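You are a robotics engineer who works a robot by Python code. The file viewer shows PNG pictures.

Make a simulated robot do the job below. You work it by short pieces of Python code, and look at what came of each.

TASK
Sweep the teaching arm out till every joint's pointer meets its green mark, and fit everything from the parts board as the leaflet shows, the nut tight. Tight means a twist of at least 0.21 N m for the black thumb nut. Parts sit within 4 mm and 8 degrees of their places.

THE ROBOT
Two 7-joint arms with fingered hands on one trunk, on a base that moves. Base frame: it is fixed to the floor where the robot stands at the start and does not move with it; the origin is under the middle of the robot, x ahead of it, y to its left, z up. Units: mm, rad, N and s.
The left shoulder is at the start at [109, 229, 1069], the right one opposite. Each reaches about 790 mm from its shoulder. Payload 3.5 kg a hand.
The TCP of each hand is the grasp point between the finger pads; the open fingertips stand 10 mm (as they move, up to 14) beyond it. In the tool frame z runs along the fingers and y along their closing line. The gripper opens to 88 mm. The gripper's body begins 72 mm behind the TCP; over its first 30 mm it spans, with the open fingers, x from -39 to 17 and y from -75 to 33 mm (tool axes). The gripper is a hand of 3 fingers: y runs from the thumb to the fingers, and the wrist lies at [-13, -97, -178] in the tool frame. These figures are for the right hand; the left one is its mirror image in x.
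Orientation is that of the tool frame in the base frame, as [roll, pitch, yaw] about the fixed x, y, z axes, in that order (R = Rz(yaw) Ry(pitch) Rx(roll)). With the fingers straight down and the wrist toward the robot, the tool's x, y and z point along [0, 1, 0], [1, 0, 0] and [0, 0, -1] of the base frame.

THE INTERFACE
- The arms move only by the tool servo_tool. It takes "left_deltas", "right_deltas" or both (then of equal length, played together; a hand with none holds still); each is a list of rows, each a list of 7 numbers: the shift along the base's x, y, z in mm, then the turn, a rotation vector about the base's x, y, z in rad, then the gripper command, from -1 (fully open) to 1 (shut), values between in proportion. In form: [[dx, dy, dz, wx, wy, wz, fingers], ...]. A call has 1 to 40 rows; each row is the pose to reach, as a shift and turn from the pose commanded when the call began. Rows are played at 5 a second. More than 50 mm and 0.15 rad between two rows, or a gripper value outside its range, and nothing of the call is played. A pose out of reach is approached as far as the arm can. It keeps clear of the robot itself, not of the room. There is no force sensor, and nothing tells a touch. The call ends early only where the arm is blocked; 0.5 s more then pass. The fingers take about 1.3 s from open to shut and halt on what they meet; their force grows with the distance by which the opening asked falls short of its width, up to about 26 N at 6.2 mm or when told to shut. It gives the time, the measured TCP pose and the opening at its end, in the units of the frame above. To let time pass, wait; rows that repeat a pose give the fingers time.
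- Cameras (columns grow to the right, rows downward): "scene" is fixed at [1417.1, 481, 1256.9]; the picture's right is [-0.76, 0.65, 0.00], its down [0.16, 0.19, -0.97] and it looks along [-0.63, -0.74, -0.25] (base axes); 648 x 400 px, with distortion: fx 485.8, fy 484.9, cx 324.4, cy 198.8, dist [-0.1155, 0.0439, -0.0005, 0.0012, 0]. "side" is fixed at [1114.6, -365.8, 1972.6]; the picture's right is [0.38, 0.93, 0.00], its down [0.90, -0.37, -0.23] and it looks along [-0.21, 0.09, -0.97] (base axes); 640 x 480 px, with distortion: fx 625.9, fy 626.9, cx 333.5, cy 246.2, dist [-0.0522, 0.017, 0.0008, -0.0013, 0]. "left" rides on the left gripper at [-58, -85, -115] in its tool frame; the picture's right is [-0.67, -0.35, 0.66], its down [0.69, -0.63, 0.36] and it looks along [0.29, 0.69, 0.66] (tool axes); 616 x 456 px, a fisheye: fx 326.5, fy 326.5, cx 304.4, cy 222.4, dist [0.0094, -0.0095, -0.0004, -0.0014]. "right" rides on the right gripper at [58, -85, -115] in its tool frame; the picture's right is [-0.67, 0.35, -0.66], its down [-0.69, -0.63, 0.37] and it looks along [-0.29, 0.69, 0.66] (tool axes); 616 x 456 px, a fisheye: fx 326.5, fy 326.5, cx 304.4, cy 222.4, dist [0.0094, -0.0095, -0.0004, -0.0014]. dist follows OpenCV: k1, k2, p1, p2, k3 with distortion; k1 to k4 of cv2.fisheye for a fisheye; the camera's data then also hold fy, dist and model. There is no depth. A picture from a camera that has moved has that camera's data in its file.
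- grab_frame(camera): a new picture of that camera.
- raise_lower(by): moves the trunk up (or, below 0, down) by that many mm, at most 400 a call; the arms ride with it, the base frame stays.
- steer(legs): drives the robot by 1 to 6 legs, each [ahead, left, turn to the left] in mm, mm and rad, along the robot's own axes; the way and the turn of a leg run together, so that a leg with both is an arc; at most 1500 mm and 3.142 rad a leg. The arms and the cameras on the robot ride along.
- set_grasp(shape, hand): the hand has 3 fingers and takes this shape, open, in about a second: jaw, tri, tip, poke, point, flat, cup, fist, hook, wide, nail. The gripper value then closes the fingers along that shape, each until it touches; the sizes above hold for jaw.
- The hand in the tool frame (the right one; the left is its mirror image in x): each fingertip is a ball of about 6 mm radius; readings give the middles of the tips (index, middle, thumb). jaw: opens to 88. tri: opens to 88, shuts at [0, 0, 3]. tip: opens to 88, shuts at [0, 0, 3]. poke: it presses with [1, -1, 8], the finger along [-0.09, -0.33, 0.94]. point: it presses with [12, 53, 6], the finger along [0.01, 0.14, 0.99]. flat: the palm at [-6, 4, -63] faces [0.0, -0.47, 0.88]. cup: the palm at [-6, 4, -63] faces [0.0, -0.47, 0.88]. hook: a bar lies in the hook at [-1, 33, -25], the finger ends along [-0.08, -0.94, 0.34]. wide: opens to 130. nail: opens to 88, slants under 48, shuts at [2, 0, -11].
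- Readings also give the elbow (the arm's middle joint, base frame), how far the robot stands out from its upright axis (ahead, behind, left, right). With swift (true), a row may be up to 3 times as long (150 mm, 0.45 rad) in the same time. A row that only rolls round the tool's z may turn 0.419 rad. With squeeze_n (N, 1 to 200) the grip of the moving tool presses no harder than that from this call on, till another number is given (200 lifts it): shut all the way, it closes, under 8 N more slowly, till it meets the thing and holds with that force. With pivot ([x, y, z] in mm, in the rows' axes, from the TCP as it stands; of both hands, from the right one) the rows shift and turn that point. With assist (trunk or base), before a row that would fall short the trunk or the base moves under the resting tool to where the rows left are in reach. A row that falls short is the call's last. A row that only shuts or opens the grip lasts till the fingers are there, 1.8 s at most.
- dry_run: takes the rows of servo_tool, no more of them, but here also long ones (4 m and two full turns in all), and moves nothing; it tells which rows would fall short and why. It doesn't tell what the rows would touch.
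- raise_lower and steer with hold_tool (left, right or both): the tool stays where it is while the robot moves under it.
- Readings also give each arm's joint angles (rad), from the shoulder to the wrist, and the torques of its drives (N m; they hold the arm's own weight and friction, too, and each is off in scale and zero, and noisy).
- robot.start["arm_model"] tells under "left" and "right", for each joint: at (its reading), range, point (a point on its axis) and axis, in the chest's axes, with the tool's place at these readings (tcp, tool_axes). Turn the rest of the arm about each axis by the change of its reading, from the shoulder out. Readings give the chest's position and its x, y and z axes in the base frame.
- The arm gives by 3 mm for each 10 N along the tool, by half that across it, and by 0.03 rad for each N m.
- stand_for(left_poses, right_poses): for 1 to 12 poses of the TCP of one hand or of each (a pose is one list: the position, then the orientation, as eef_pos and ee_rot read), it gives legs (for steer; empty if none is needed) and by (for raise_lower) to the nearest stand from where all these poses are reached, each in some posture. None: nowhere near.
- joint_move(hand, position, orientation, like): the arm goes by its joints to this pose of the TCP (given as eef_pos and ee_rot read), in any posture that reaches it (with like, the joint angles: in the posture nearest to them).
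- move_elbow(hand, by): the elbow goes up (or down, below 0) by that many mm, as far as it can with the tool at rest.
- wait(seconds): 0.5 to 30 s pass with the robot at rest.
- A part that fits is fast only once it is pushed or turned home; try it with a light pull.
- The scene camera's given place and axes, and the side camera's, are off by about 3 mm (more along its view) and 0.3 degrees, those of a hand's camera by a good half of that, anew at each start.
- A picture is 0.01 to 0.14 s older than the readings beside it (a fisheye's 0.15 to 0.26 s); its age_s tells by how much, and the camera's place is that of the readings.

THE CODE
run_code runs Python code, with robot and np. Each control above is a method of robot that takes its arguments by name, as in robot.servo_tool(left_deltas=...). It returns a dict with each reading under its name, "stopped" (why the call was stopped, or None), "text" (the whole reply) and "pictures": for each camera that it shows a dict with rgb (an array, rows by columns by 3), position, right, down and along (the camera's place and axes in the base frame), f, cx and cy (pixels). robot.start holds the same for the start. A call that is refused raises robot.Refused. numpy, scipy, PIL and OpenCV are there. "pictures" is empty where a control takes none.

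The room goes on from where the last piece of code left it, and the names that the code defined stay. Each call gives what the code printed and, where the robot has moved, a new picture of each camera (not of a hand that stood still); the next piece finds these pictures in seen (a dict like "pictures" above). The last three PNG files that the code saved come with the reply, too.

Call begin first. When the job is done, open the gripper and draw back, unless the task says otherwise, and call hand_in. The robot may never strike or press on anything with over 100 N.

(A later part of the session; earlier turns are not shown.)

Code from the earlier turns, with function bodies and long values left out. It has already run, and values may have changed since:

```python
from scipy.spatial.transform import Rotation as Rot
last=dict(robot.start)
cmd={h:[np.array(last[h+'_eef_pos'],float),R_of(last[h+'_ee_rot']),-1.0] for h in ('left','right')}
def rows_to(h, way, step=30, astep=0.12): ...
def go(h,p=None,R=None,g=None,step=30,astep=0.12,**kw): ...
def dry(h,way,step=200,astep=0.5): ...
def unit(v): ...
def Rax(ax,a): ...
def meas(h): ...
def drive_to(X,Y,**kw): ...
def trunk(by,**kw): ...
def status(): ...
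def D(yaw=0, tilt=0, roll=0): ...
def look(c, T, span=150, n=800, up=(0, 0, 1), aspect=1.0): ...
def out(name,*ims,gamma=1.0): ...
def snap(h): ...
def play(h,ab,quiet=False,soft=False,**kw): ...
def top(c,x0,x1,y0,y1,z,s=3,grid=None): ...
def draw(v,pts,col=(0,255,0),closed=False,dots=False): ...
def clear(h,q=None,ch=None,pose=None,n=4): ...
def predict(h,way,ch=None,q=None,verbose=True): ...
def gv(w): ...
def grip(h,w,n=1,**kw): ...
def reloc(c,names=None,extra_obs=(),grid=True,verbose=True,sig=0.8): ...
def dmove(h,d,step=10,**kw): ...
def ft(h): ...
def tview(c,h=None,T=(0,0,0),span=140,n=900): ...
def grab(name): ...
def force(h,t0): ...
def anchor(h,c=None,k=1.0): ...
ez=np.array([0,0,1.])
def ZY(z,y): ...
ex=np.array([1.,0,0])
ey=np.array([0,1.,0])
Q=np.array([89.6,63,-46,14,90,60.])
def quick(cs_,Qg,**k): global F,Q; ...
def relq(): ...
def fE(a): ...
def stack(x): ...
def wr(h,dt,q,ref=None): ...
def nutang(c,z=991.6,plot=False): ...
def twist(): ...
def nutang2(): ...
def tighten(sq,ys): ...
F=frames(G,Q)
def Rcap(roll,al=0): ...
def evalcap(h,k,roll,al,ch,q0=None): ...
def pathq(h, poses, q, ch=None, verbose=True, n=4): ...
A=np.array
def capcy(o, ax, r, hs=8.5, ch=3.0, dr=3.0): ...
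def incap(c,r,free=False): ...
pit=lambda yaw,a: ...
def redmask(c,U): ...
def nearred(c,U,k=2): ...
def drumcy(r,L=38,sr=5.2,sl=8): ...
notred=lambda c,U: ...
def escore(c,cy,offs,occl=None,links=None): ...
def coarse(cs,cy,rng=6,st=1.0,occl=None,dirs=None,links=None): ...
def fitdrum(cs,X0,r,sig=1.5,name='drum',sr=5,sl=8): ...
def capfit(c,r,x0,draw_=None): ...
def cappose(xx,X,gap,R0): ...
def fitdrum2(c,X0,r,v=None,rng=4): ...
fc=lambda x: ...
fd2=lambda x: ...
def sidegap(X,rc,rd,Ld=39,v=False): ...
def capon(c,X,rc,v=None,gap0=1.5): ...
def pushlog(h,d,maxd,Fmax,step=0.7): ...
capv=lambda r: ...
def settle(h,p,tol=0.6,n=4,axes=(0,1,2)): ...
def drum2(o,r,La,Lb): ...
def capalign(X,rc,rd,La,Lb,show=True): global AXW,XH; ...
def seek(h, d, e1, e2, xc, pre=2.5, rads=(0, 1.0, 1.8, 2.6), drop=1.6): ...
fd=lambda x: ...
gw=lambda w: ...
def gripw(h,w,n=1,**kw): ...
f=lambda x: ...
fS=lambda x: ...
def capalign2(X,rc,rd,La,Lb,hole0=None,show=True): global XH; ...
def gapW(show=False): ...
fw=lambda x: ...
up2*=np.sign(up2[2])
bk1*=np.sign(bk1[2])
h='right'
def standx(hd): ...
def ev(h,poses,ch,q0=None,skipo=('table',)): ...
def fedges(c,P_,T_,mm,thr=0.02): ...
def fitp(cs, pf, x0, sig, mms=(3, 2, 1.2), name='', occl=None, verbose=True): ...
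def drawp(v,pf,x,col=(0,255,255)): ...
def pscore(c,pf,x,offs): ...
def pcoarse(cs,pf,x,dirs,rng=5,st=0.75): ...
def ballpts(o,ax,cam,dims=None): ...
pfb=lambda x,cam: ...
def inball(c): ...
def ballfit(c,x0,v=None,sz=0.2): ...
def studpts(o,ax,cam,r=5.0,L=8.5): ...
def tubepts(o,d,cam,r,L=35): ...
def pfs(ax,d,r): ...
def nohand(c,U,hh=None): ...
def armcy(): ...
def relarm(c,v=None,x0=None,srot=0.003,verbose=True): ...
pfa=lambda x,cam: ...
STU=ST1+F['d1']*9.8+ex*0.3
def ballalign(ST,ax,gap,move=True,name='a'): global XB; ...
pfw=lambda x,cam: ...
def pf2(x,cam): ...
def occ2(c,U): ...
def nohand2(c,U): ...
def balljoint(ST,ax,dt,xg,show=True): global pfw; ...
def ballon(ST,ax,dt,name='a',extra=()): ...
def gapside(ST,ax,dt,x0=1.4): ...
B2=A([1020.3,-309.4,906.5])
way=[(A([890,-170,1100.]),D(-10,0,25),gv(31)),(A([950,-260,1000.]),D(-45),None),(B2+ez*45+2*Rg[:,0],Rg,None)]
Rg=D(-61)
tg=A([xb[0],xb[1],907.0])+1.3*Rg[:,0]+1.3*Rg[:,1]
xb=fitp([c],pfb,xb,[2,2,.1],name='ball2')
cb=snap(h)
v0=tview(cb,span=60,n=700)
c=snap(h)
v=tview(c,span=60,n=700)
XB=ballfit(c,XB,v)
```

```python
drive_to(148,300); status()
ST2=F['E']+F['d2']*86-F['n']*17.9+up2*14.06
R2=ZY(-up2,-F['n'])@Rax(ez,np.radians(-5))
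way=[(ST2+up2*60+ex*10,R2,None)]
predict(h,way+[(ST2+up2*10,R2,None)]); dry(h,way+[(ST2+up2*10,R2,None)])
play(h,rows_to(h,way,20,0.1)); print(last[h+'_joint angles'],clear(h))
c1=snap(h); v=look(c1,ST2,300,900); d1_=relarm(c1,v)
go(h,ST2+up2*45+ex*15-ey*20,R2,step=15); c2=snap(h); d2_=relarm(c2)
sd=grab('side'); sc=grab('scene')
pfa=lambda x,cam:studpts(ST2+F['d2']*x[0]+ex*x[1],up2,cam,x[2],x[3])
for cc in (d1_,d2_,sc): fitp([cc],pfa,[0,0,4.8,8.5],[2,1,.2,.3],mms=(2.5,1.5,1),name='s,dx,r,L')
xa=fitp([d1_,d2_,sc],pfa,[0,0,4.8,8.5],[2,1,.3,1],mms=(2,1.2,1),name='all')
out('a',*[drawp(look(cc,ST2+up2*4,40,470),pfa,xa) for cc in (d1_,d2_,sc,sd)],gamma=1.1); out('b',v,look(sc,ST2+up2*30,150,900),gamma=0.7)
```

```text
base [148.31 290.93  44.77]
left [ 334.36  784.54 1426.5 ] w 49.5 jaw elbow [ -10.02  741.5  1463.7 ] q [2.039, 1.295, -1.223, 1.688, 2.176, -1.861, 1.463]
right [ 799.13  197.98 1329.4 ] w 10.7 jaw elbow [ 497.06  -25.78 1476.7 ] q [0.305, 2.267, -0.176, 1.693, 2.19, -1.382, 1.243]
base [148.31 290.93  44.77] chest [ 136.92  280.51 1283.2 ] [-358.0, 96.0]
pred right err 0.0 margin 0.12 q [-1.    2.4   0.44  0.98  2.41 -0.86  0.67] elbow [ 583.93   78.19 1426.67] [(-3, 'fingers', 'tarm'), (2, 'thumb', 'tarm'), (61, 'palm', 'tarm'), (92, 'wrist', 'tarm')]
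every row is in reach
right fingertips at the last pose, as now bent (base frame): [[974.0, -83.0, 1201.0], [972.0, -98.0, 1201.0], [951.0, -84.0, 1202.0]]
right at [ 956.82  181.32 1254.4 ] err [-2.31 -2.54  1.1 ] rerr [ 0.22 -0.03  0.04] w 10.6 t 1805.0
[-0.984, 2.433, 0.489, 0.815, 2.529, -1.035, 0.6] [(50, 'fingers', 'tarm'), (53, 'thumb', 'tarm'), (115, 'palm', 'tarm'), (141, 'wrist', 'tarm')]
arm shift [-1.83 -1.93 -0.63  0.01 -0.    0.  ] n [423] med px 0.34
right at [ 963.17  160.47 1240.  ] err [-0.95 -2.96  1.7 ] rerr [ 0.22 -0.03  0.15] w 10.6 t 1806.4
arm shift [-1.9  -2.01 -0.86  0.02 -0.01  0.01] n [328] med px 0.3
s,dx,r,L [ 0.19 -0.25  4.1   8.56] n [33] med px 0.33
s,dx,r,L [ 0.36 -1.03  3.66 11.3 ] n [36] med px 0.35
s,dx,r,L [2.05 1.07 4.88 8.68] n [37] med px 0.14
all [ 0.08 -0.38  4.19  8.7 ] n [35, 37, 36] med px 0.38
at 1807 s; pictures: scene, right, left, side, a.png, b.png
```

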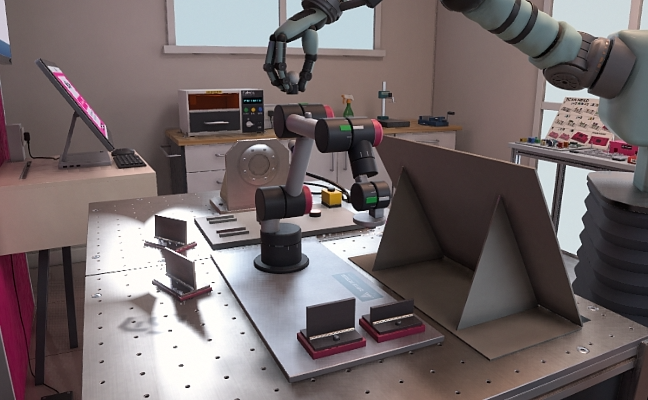

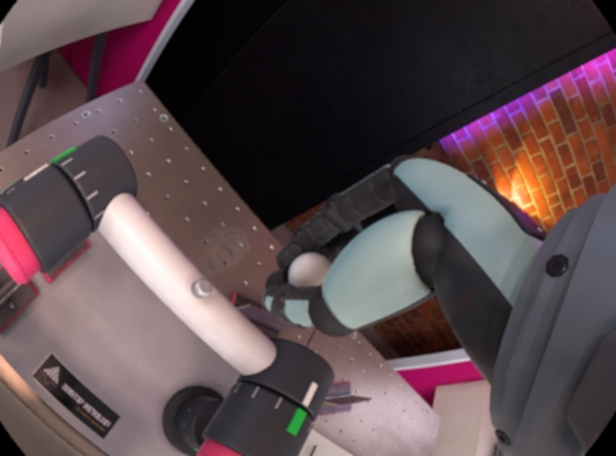

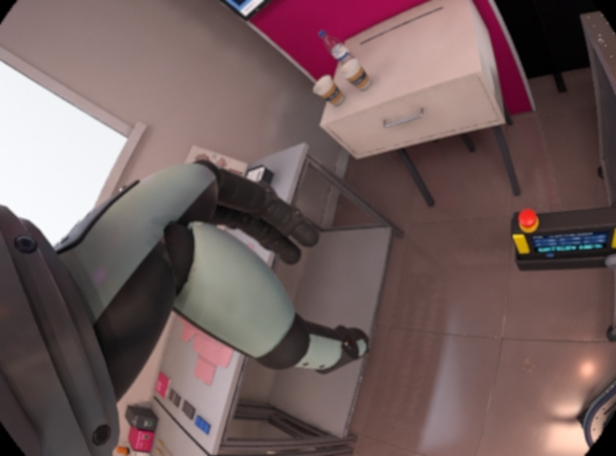

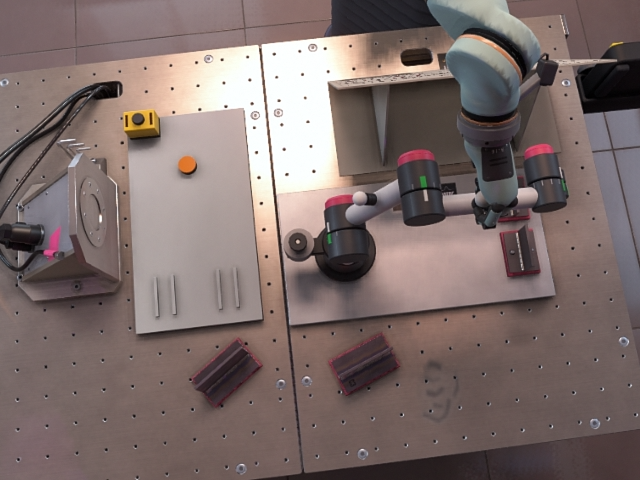

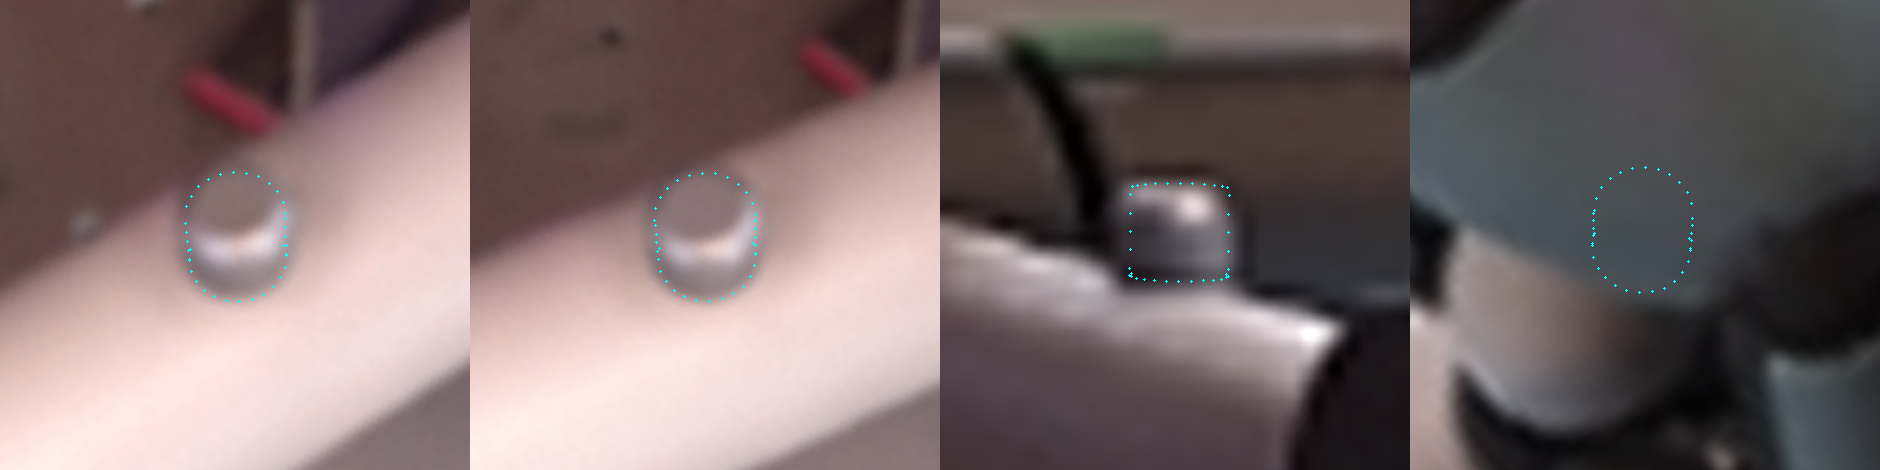

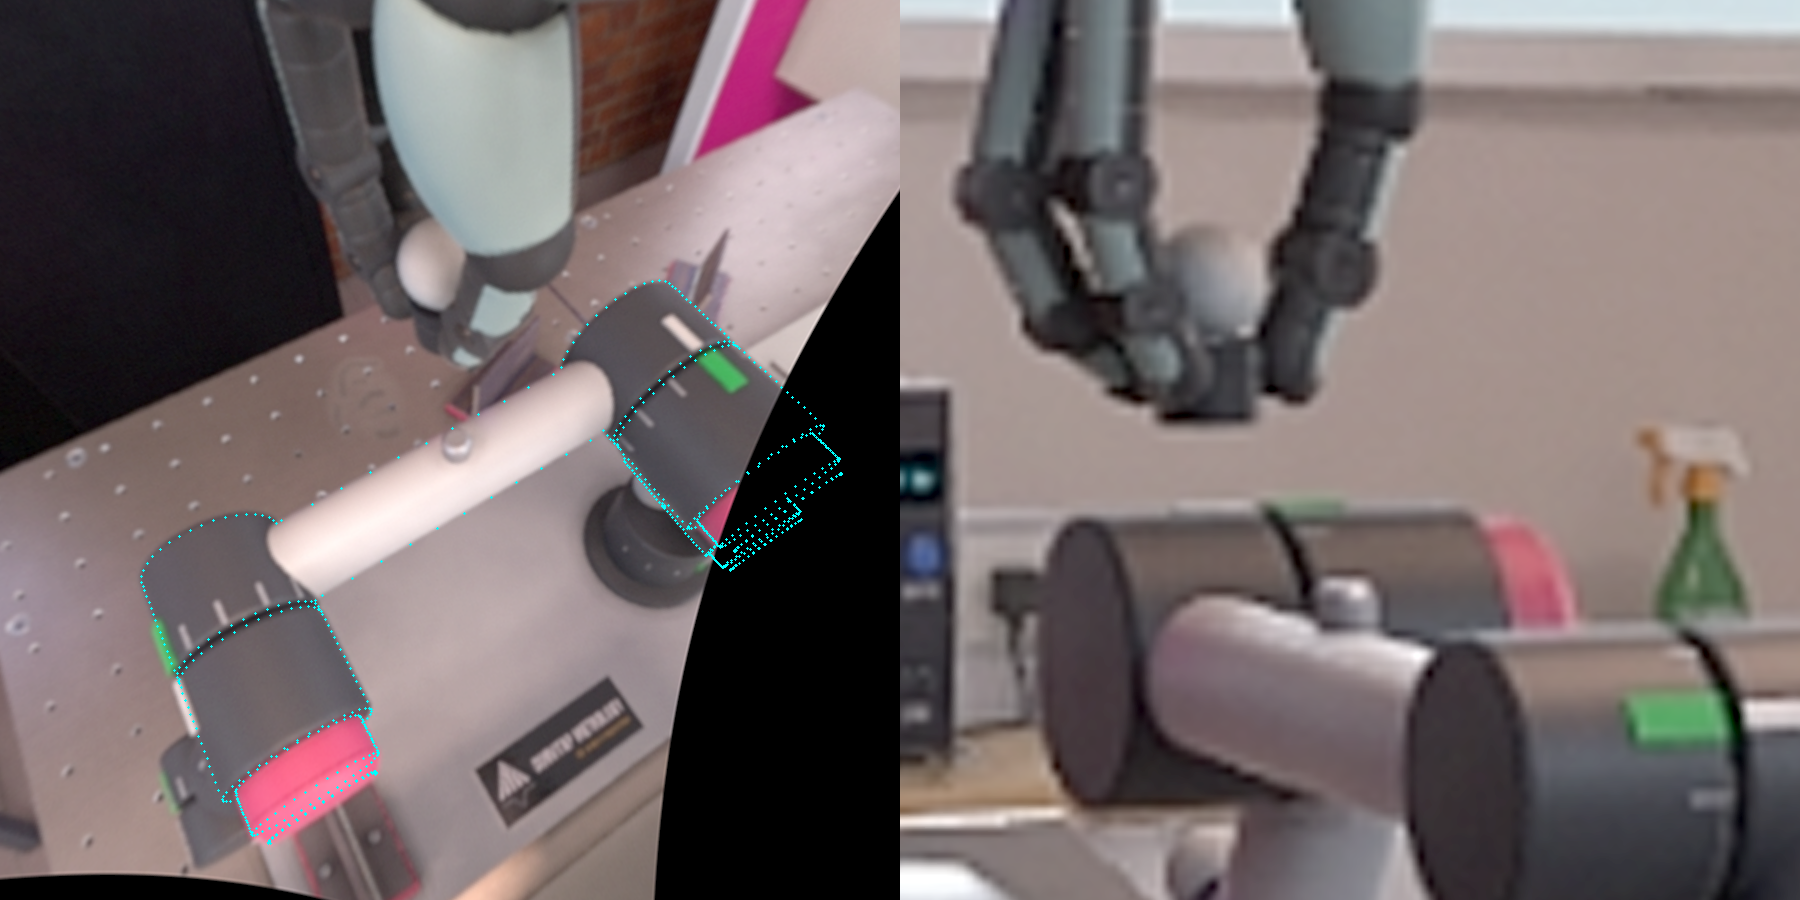

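```python
def balljoint2(ST,ax,dt,xg,show=True):
    c=snap(h); d=relarm(c); p,R=d['tool']; sc=grab('scene')
    def pf2(x,cam):
        a=unit(ax+ex*x[3]+dt*x[4]); P_,T_,m=ballpts(A(x[:3]),a,cam)
        if cam[1]>800:
            e=unit(np.cross(a,cam-x[:3])); e*=-np.sign(e[0]); hgt=(P_-x[:3])@a; m=m&(((P_-x[:3])@e>-2)|(hgt<1.5)|(hgt>29))
        return P_,T_,m
    oc=lambda c,U:np.ones(len(U),bool) if c['position'][1]>800 else nohand2(c,U)
    a0=R@xg[1]; x0=A([*(p+R@xg[0]),a0@ex,a0@dt])
    xj=fitp([sc,d],pf2,x0,[3,3,3,.06,.06],mms=(3,2.2,1.5),name='joint',occl=oc)
    axj=unit(ax+ex*xj[3]+dt*xj[4]); xg[0]=R.T@(xj[:3]-p); xg[1]=R.T@axj; e=ST+ax*8.5-xj[:3]
    print('in tool',xg,'to stud top: x %.1f tube %.1f along %.1f'%(e@ex,e@dt,e@ax))
    if show:
        vs=[look(cc,ST+ax*20,70,800) for cc in (sc,d)]
        for vv in vs: drawp(vv,pf2,xj); draw(vv,A([ST,ST+ax*55]),(255,0,0))
        out('a',*vs,gamma=0.7)
    return e,axj
XG=[A([-1.2,-1.8,9.5]),unit(A([0,0.02,-1]))]
off=cmd[h][0]-d2_['tool'][0]
go(h,ST2+up2*22.5-R2@XG[0]+off,R2,step=8)
e,axj=balljoint2(ST2,up2,F['d2'],XG)
```

```text
right at [ 949.38  183.36 1224.2 ] err [-0.54 -2.2   1.44] rerr [ 0.05 -0.11  0.1 ] w 10.6 t 1808.0
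arm shift [-0.98 -1.11 -0.73  0.01 -0.    0.  ] n [440] med px 0.36
joint [ 950.72  180.41 1213.1     0.04    0.04] n [54, 38] med px 0.34
in tool [array([-3.33, -0.05, 12.26]), array([ 0.03,  0.05, -1.  ])] to stud top: x -1.6 tube 2.3 along -11.2
at 1808 s; pictures: scene, right, side, a.png
```

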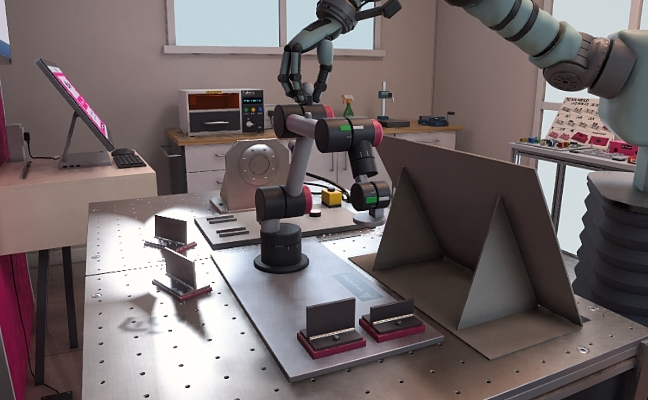

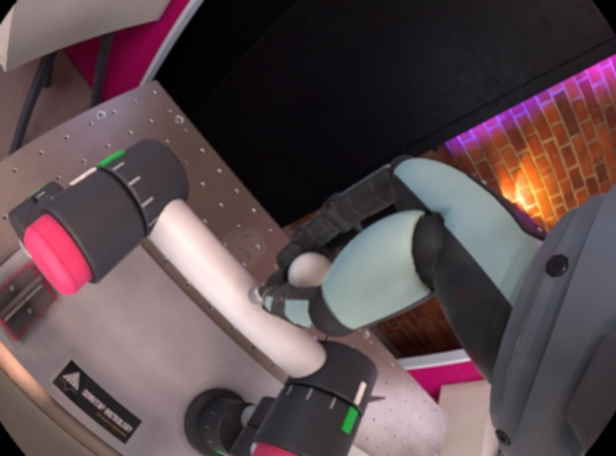

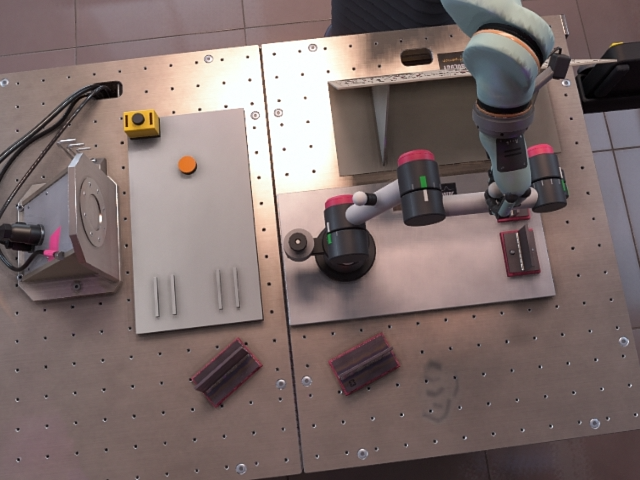

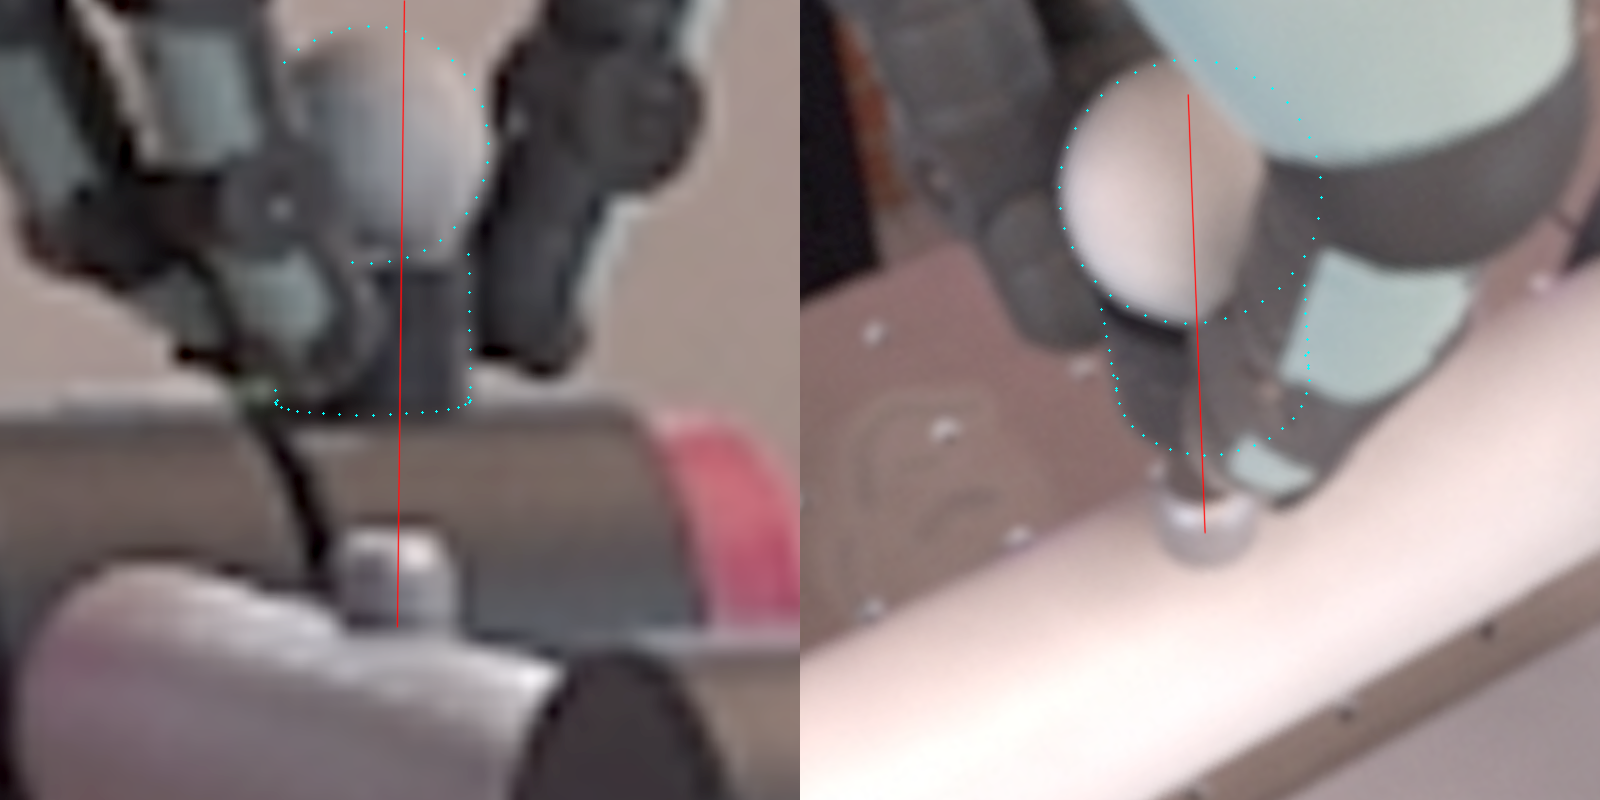

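```python
Rn=Rot.from_rotvec(np.cross(axj,up2)*0.7).as_matrix()@cmd[h][1]
go(h,cmd[h][0]+e+up2*3.5+(cmd[h][1]-Rn)@XG[0],Rn,step=3)
e,axj=balljoint2(ST2,up2,F['d2'],XG); print(last[h+'_joint angles'])
```

```text
right at [ 948.31  185.66 1215.3 ] err [ 0.36 -1.61  0.23] rerr [0.05 0.08 0.13] w 10.6 t 1809.5
arm shift [-0.36 -0.82  0.06  0.01 -0.    0.  ] n [442] med px 0.35
joint [ 948.16  182.97 1204.65    0.05    0.01] n [53, 37] med px 0.29
in tool [array([-3.16, -0.7 , 12.18]), array([ 0.02,  0.08, -1.  ])] to stud top: x 1.0 tube -0.5 along -2.9
[-0.901, 2.372, 0.396, 1.051, 2.349, -0.836, 0.712]
at 1810 s; pictures: scene, right, side, a.png
```

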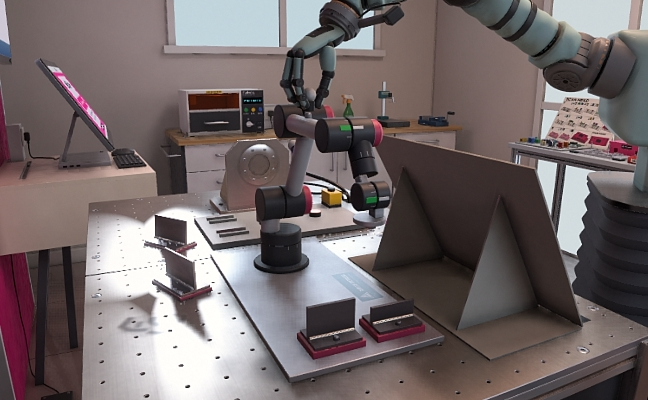

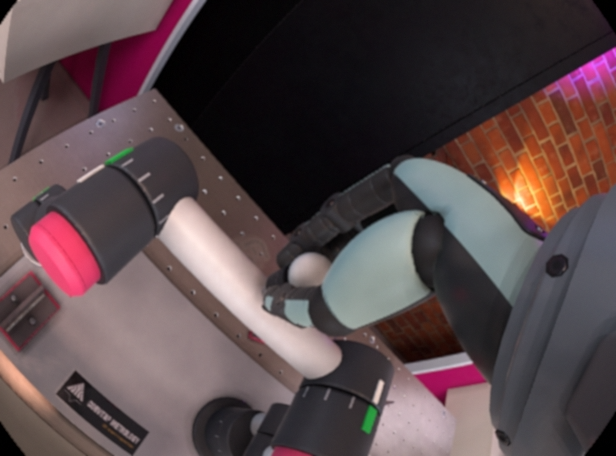

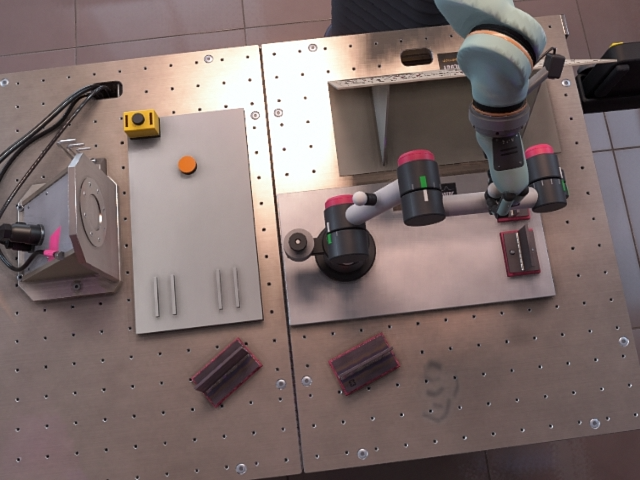

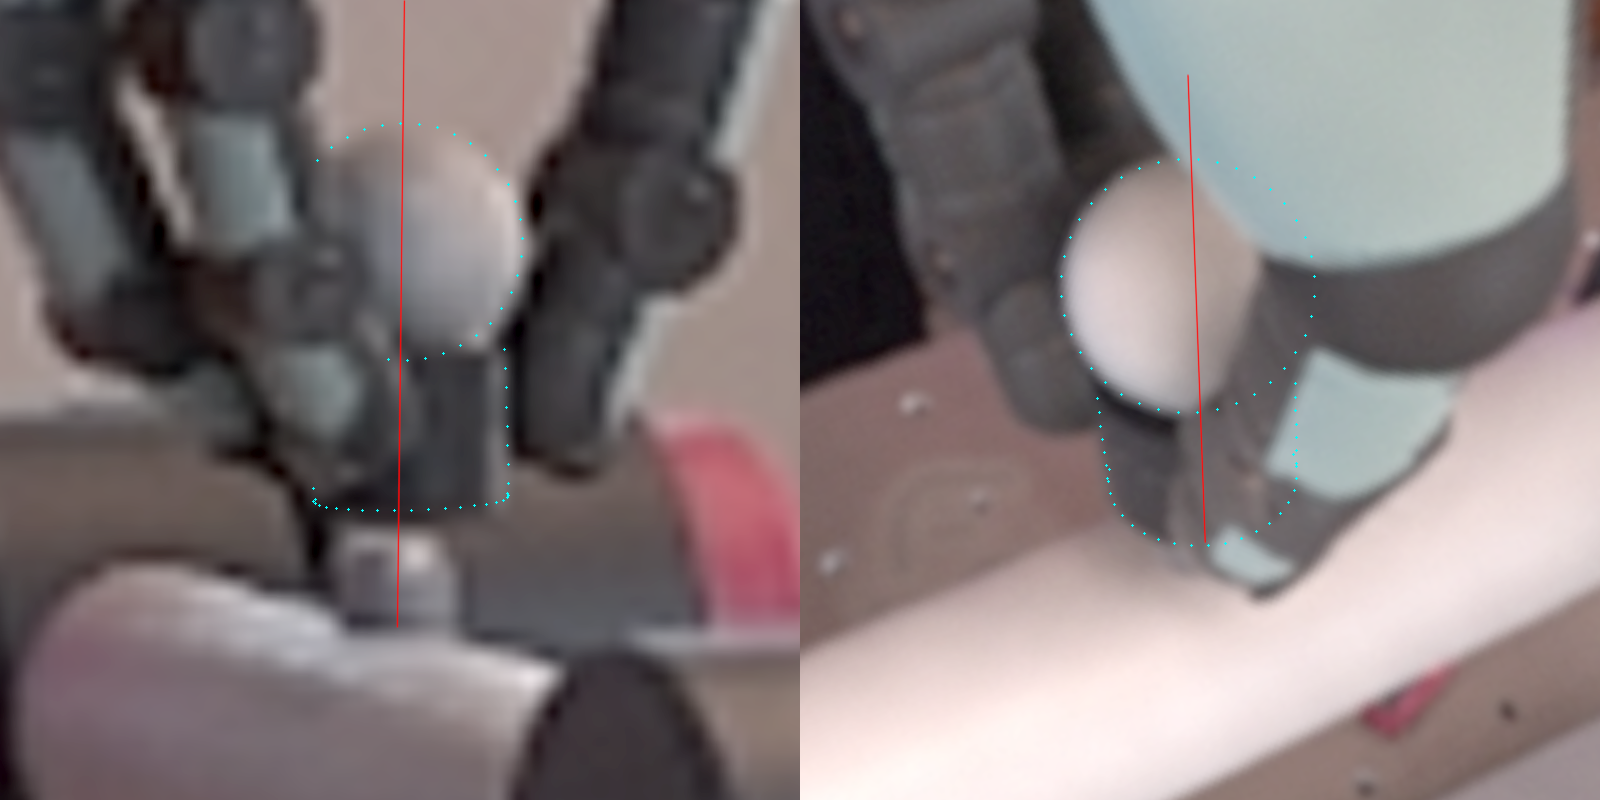

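```python
dmove(h,[0.2,-0.3,0],quiet=True)
t0=pushlog(h,-up2,16,8,1.0)
e,axj=balljoint2(ST2,up2,F['d2'],XG); ft(h); print(gapW())
```

```text
[(1.0, -0.1, 0.6), (2.0, 1.4, 1.3), (3.0, -0.2, 1.4), (4.0, -0.6, 2.8), (5.0, -0.0, 5.2), (6.0, 0.5, 4.9), (7.0, -1.1, 7.3), (8.0, 0.4, 8.8), (9.0, -0.4, 8.9), (10.0, -0.8, 9.1), (11.0, 0.7, 11.6), (12.0, 1.5, 12.0), (13.0, 3.7, 11.9), (14.0, 4.3, 11.5), (15.0, 5.6, 12.4), (16.0, 6.4, 12.9)] at [ 947.33  185.07 1202.8 ]
arm shift [-0.56 -0.6  -0.47  0.01  0.    0.  ] n [428] med px 0.33
joint [ 949.31  181.88 1193.88    0.02    0.01] n [55, 34] med px 0.15
in tool [array([-3.8 ,  0.03,  9.66]), array([ 0.03,  0.06, -1.  ])] to stud top: x -0.2 tube 0.3 along 7.9
right tips [[4.6, 9.5, 2.8], [-8.7, 12.4, 2.6], [0.4, -12.7, 2.4]] w 11.2 tq [6.2, 4.72, 3.39, -1.5, 0.54, -0.15, -0.04]
[ 896.3  266.3 1176.7    1.4]
at 1818 s; pictures: scene, right, side, a.png
```

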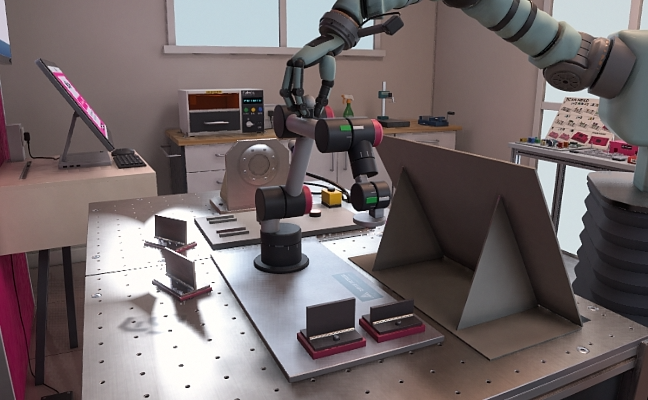

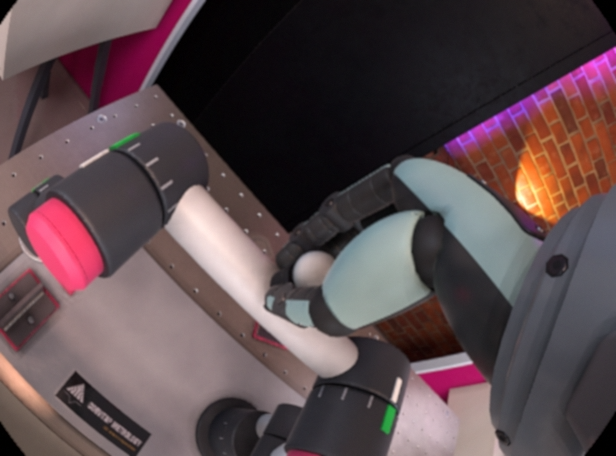

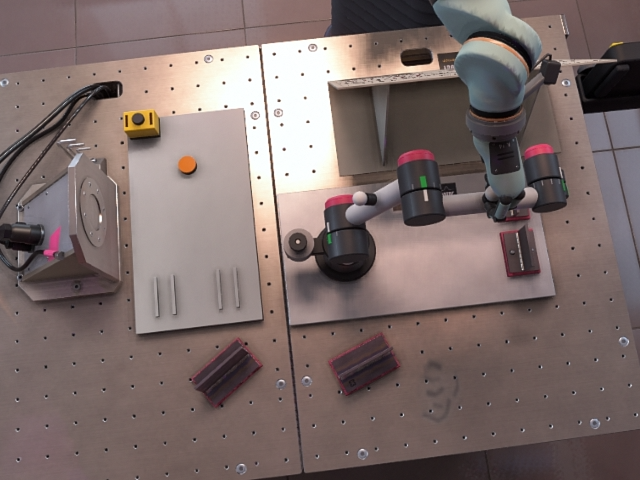

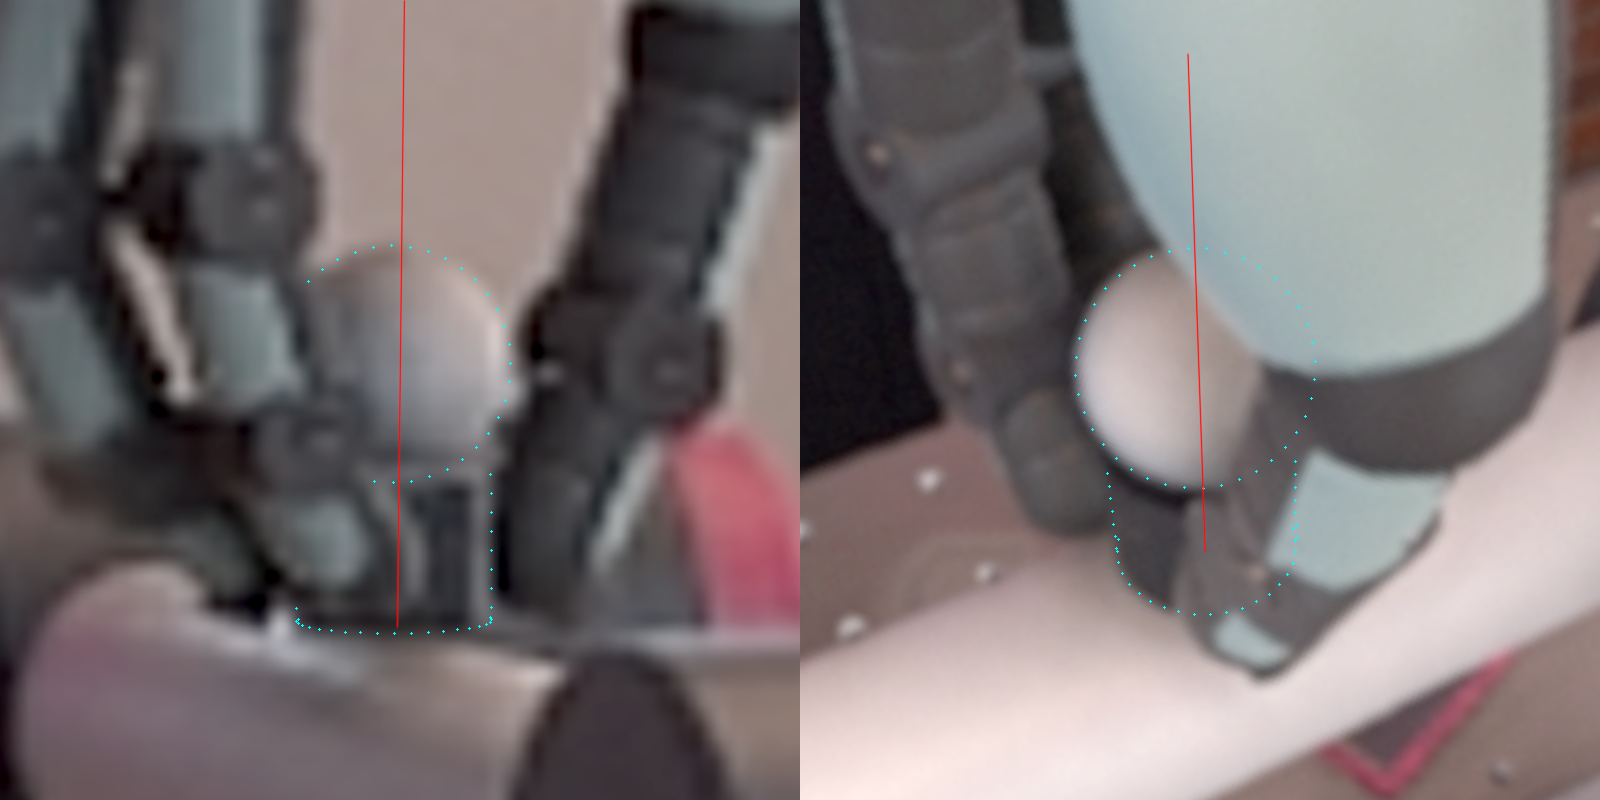

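```python
def gapscene(x0=0.6):
    sc=grab('scene')
    def pf(x,cam):
        P_,T_,m=ballpts(ST2+up2*x[0]+ex*x[1],up2,cam); e=unit(np.cross(up2,cam-ST2)); e*=-np.sign(e[0]); hgt=(P_-ST2)@up2
        return P_,T_,m&(hgt>20)&(((P_-ST2)@e>-2)|(hgt>31))
    return fitp([sc],pf,[x0,0],[3,.7],mms=(2.5,2,1.5),verbose=False).round(2)
print(gapscene())
for i in range(3):
    dmove(h,-up2*1.0,quiet=True); f_=force(h,t0)@-up2; print('push',round(f_,1),meas(h)[0][2],gapscene())
    if f_>9: break
for i in range(13):
    dmove(h,up2*0.75,quiet=True); f_=force(h,t0)@up2; g=gapscene(); print('back',round(f_,1),meas(h)[0][2],g)
    if f_>5.5 or g[0]>2.2: break
```

```text
[ 0.37 -0.07]
push 6.0 1202.8999999999999 [ 0.34 -0.06]
push 6.9 1202.3999999999999 [ 0.36 -0.07]
push 9.3 1201.8999999999999 [ 0.3  -0.09]
back -7.6 1201.0999999999997 [ 0.26 -0.1 ]
back -6.0 1201.2999999999997 [ 0.22 -0.15]
back -6.0 1201.2999999999997 [ 0.22 -0.13]
back -4.6 1201.5999999999997 [ 0.17 -0.1 ]
back -1.8 1202.1999999999998 [ 0.23 -0.2 ]
back -3.0 1202.1999999999998 [ 0.25 -0.1 ]
back -1.3 1202.3999999999999 [ 0.16 -0.12]
back -0.2 1202.3999999999999 [ 0.17 -0.18]
back 0.3 1202.5999999999997 [ 0.28 -0.17]
back 2.7 1202.4999999999998 [ 0.27 -0.24]
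back 3.4 1202.7999999999997 [ 0.33 -0.21]
back 4.1 1203.8999999999999 [ 0.27 -0.2 ]
back 5.2 1204.2999999999997 [ 0.32 -0.2 ]
at 1825 s; pictures: scene, side
```

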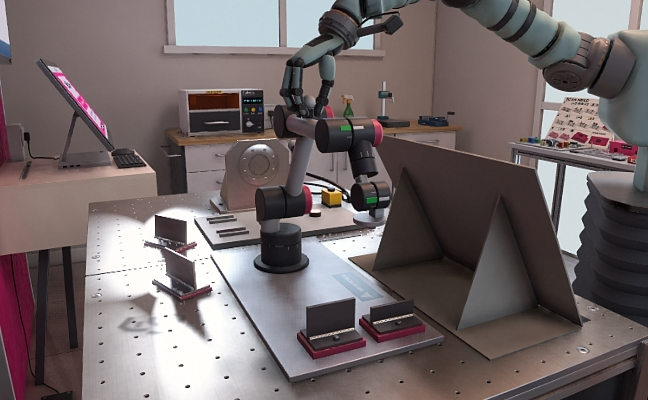

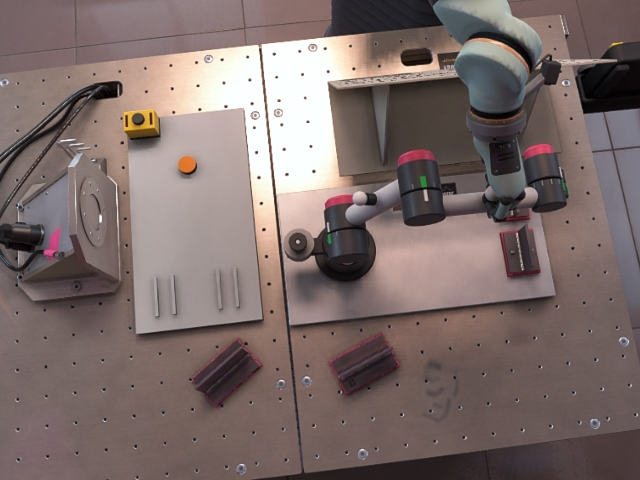

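```python
dmove(h,-up2*3.2,quiet=True); grip(h,36,2)
go(h,cmd[h][0]+up2*55,step=8); print(gapscene())
c=snap(h); v=look(c,ST2+up2*14,70,600)
go(h,A([800,190,1330.]),D(5),step=20); print(last[h+'_joint angles'])
sd=grab('side'); sc=grab('scene'); quick([sd,sc],Q.copy()); print(relq())
out('a',v,look(sc,ST2+up2*14,70,600),look(sd,[930,150,1100],420,600),gamma=0.8)
drive_to(142,-100); status()
```

```text
right at [ 947.32  184.02 1203.2 ] err [-0.83 -2.58  0.58] rerr [0.1  0.14 0.19] w 36.7 t 1826.6
right at [ 947.72  187.36 1257.2 ] err [-0.43 -0.83 -0.4 ] rerr [-0.02  0.13  0.19] w 36.7 t 1829.0
[0.5  0.46]
right at [ 801.15  187.22 1331.2 ] err [ 1.15 -2.78  1.2 ] rerr [ 0.08 -0.2   0.13] w 36.7 t 1831.9
[0.358, 2.274, -0.237, 1.702, 2.183, -1.363, 1.222]
Q [ 89.94  59.34  -1.69 -62.11  -0.43 -29.14] n [457, 684] med res px 0.37
[ 89.9  59.3 -61.  -60.4  -0.4 -29.1]
base [ 142.27 -107.87   44.94]
left [ 325.11  384.62 1427.1 ] w 49.5 jaw elbow [ -19.72  344.99 1465.9 ] q [2.039, 1.295, -1.223, 1.686, 2.176, -1.861, 1.461]
right [ 794.37 -210.02 1330.  ] w 36.7 jaw elbow [ 488.25 -426.51 1478.  ] q [0.358, 2.272, -0.237, 1.7, 2.183, -1.363, 1.222]
base [ 142.27 -107.87   44.94] chest [ 127.86 -121.53 1284.1 ] [-358.0, 96.0]
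at 1835 s; pictures: scene, right, left, side, a.png
```

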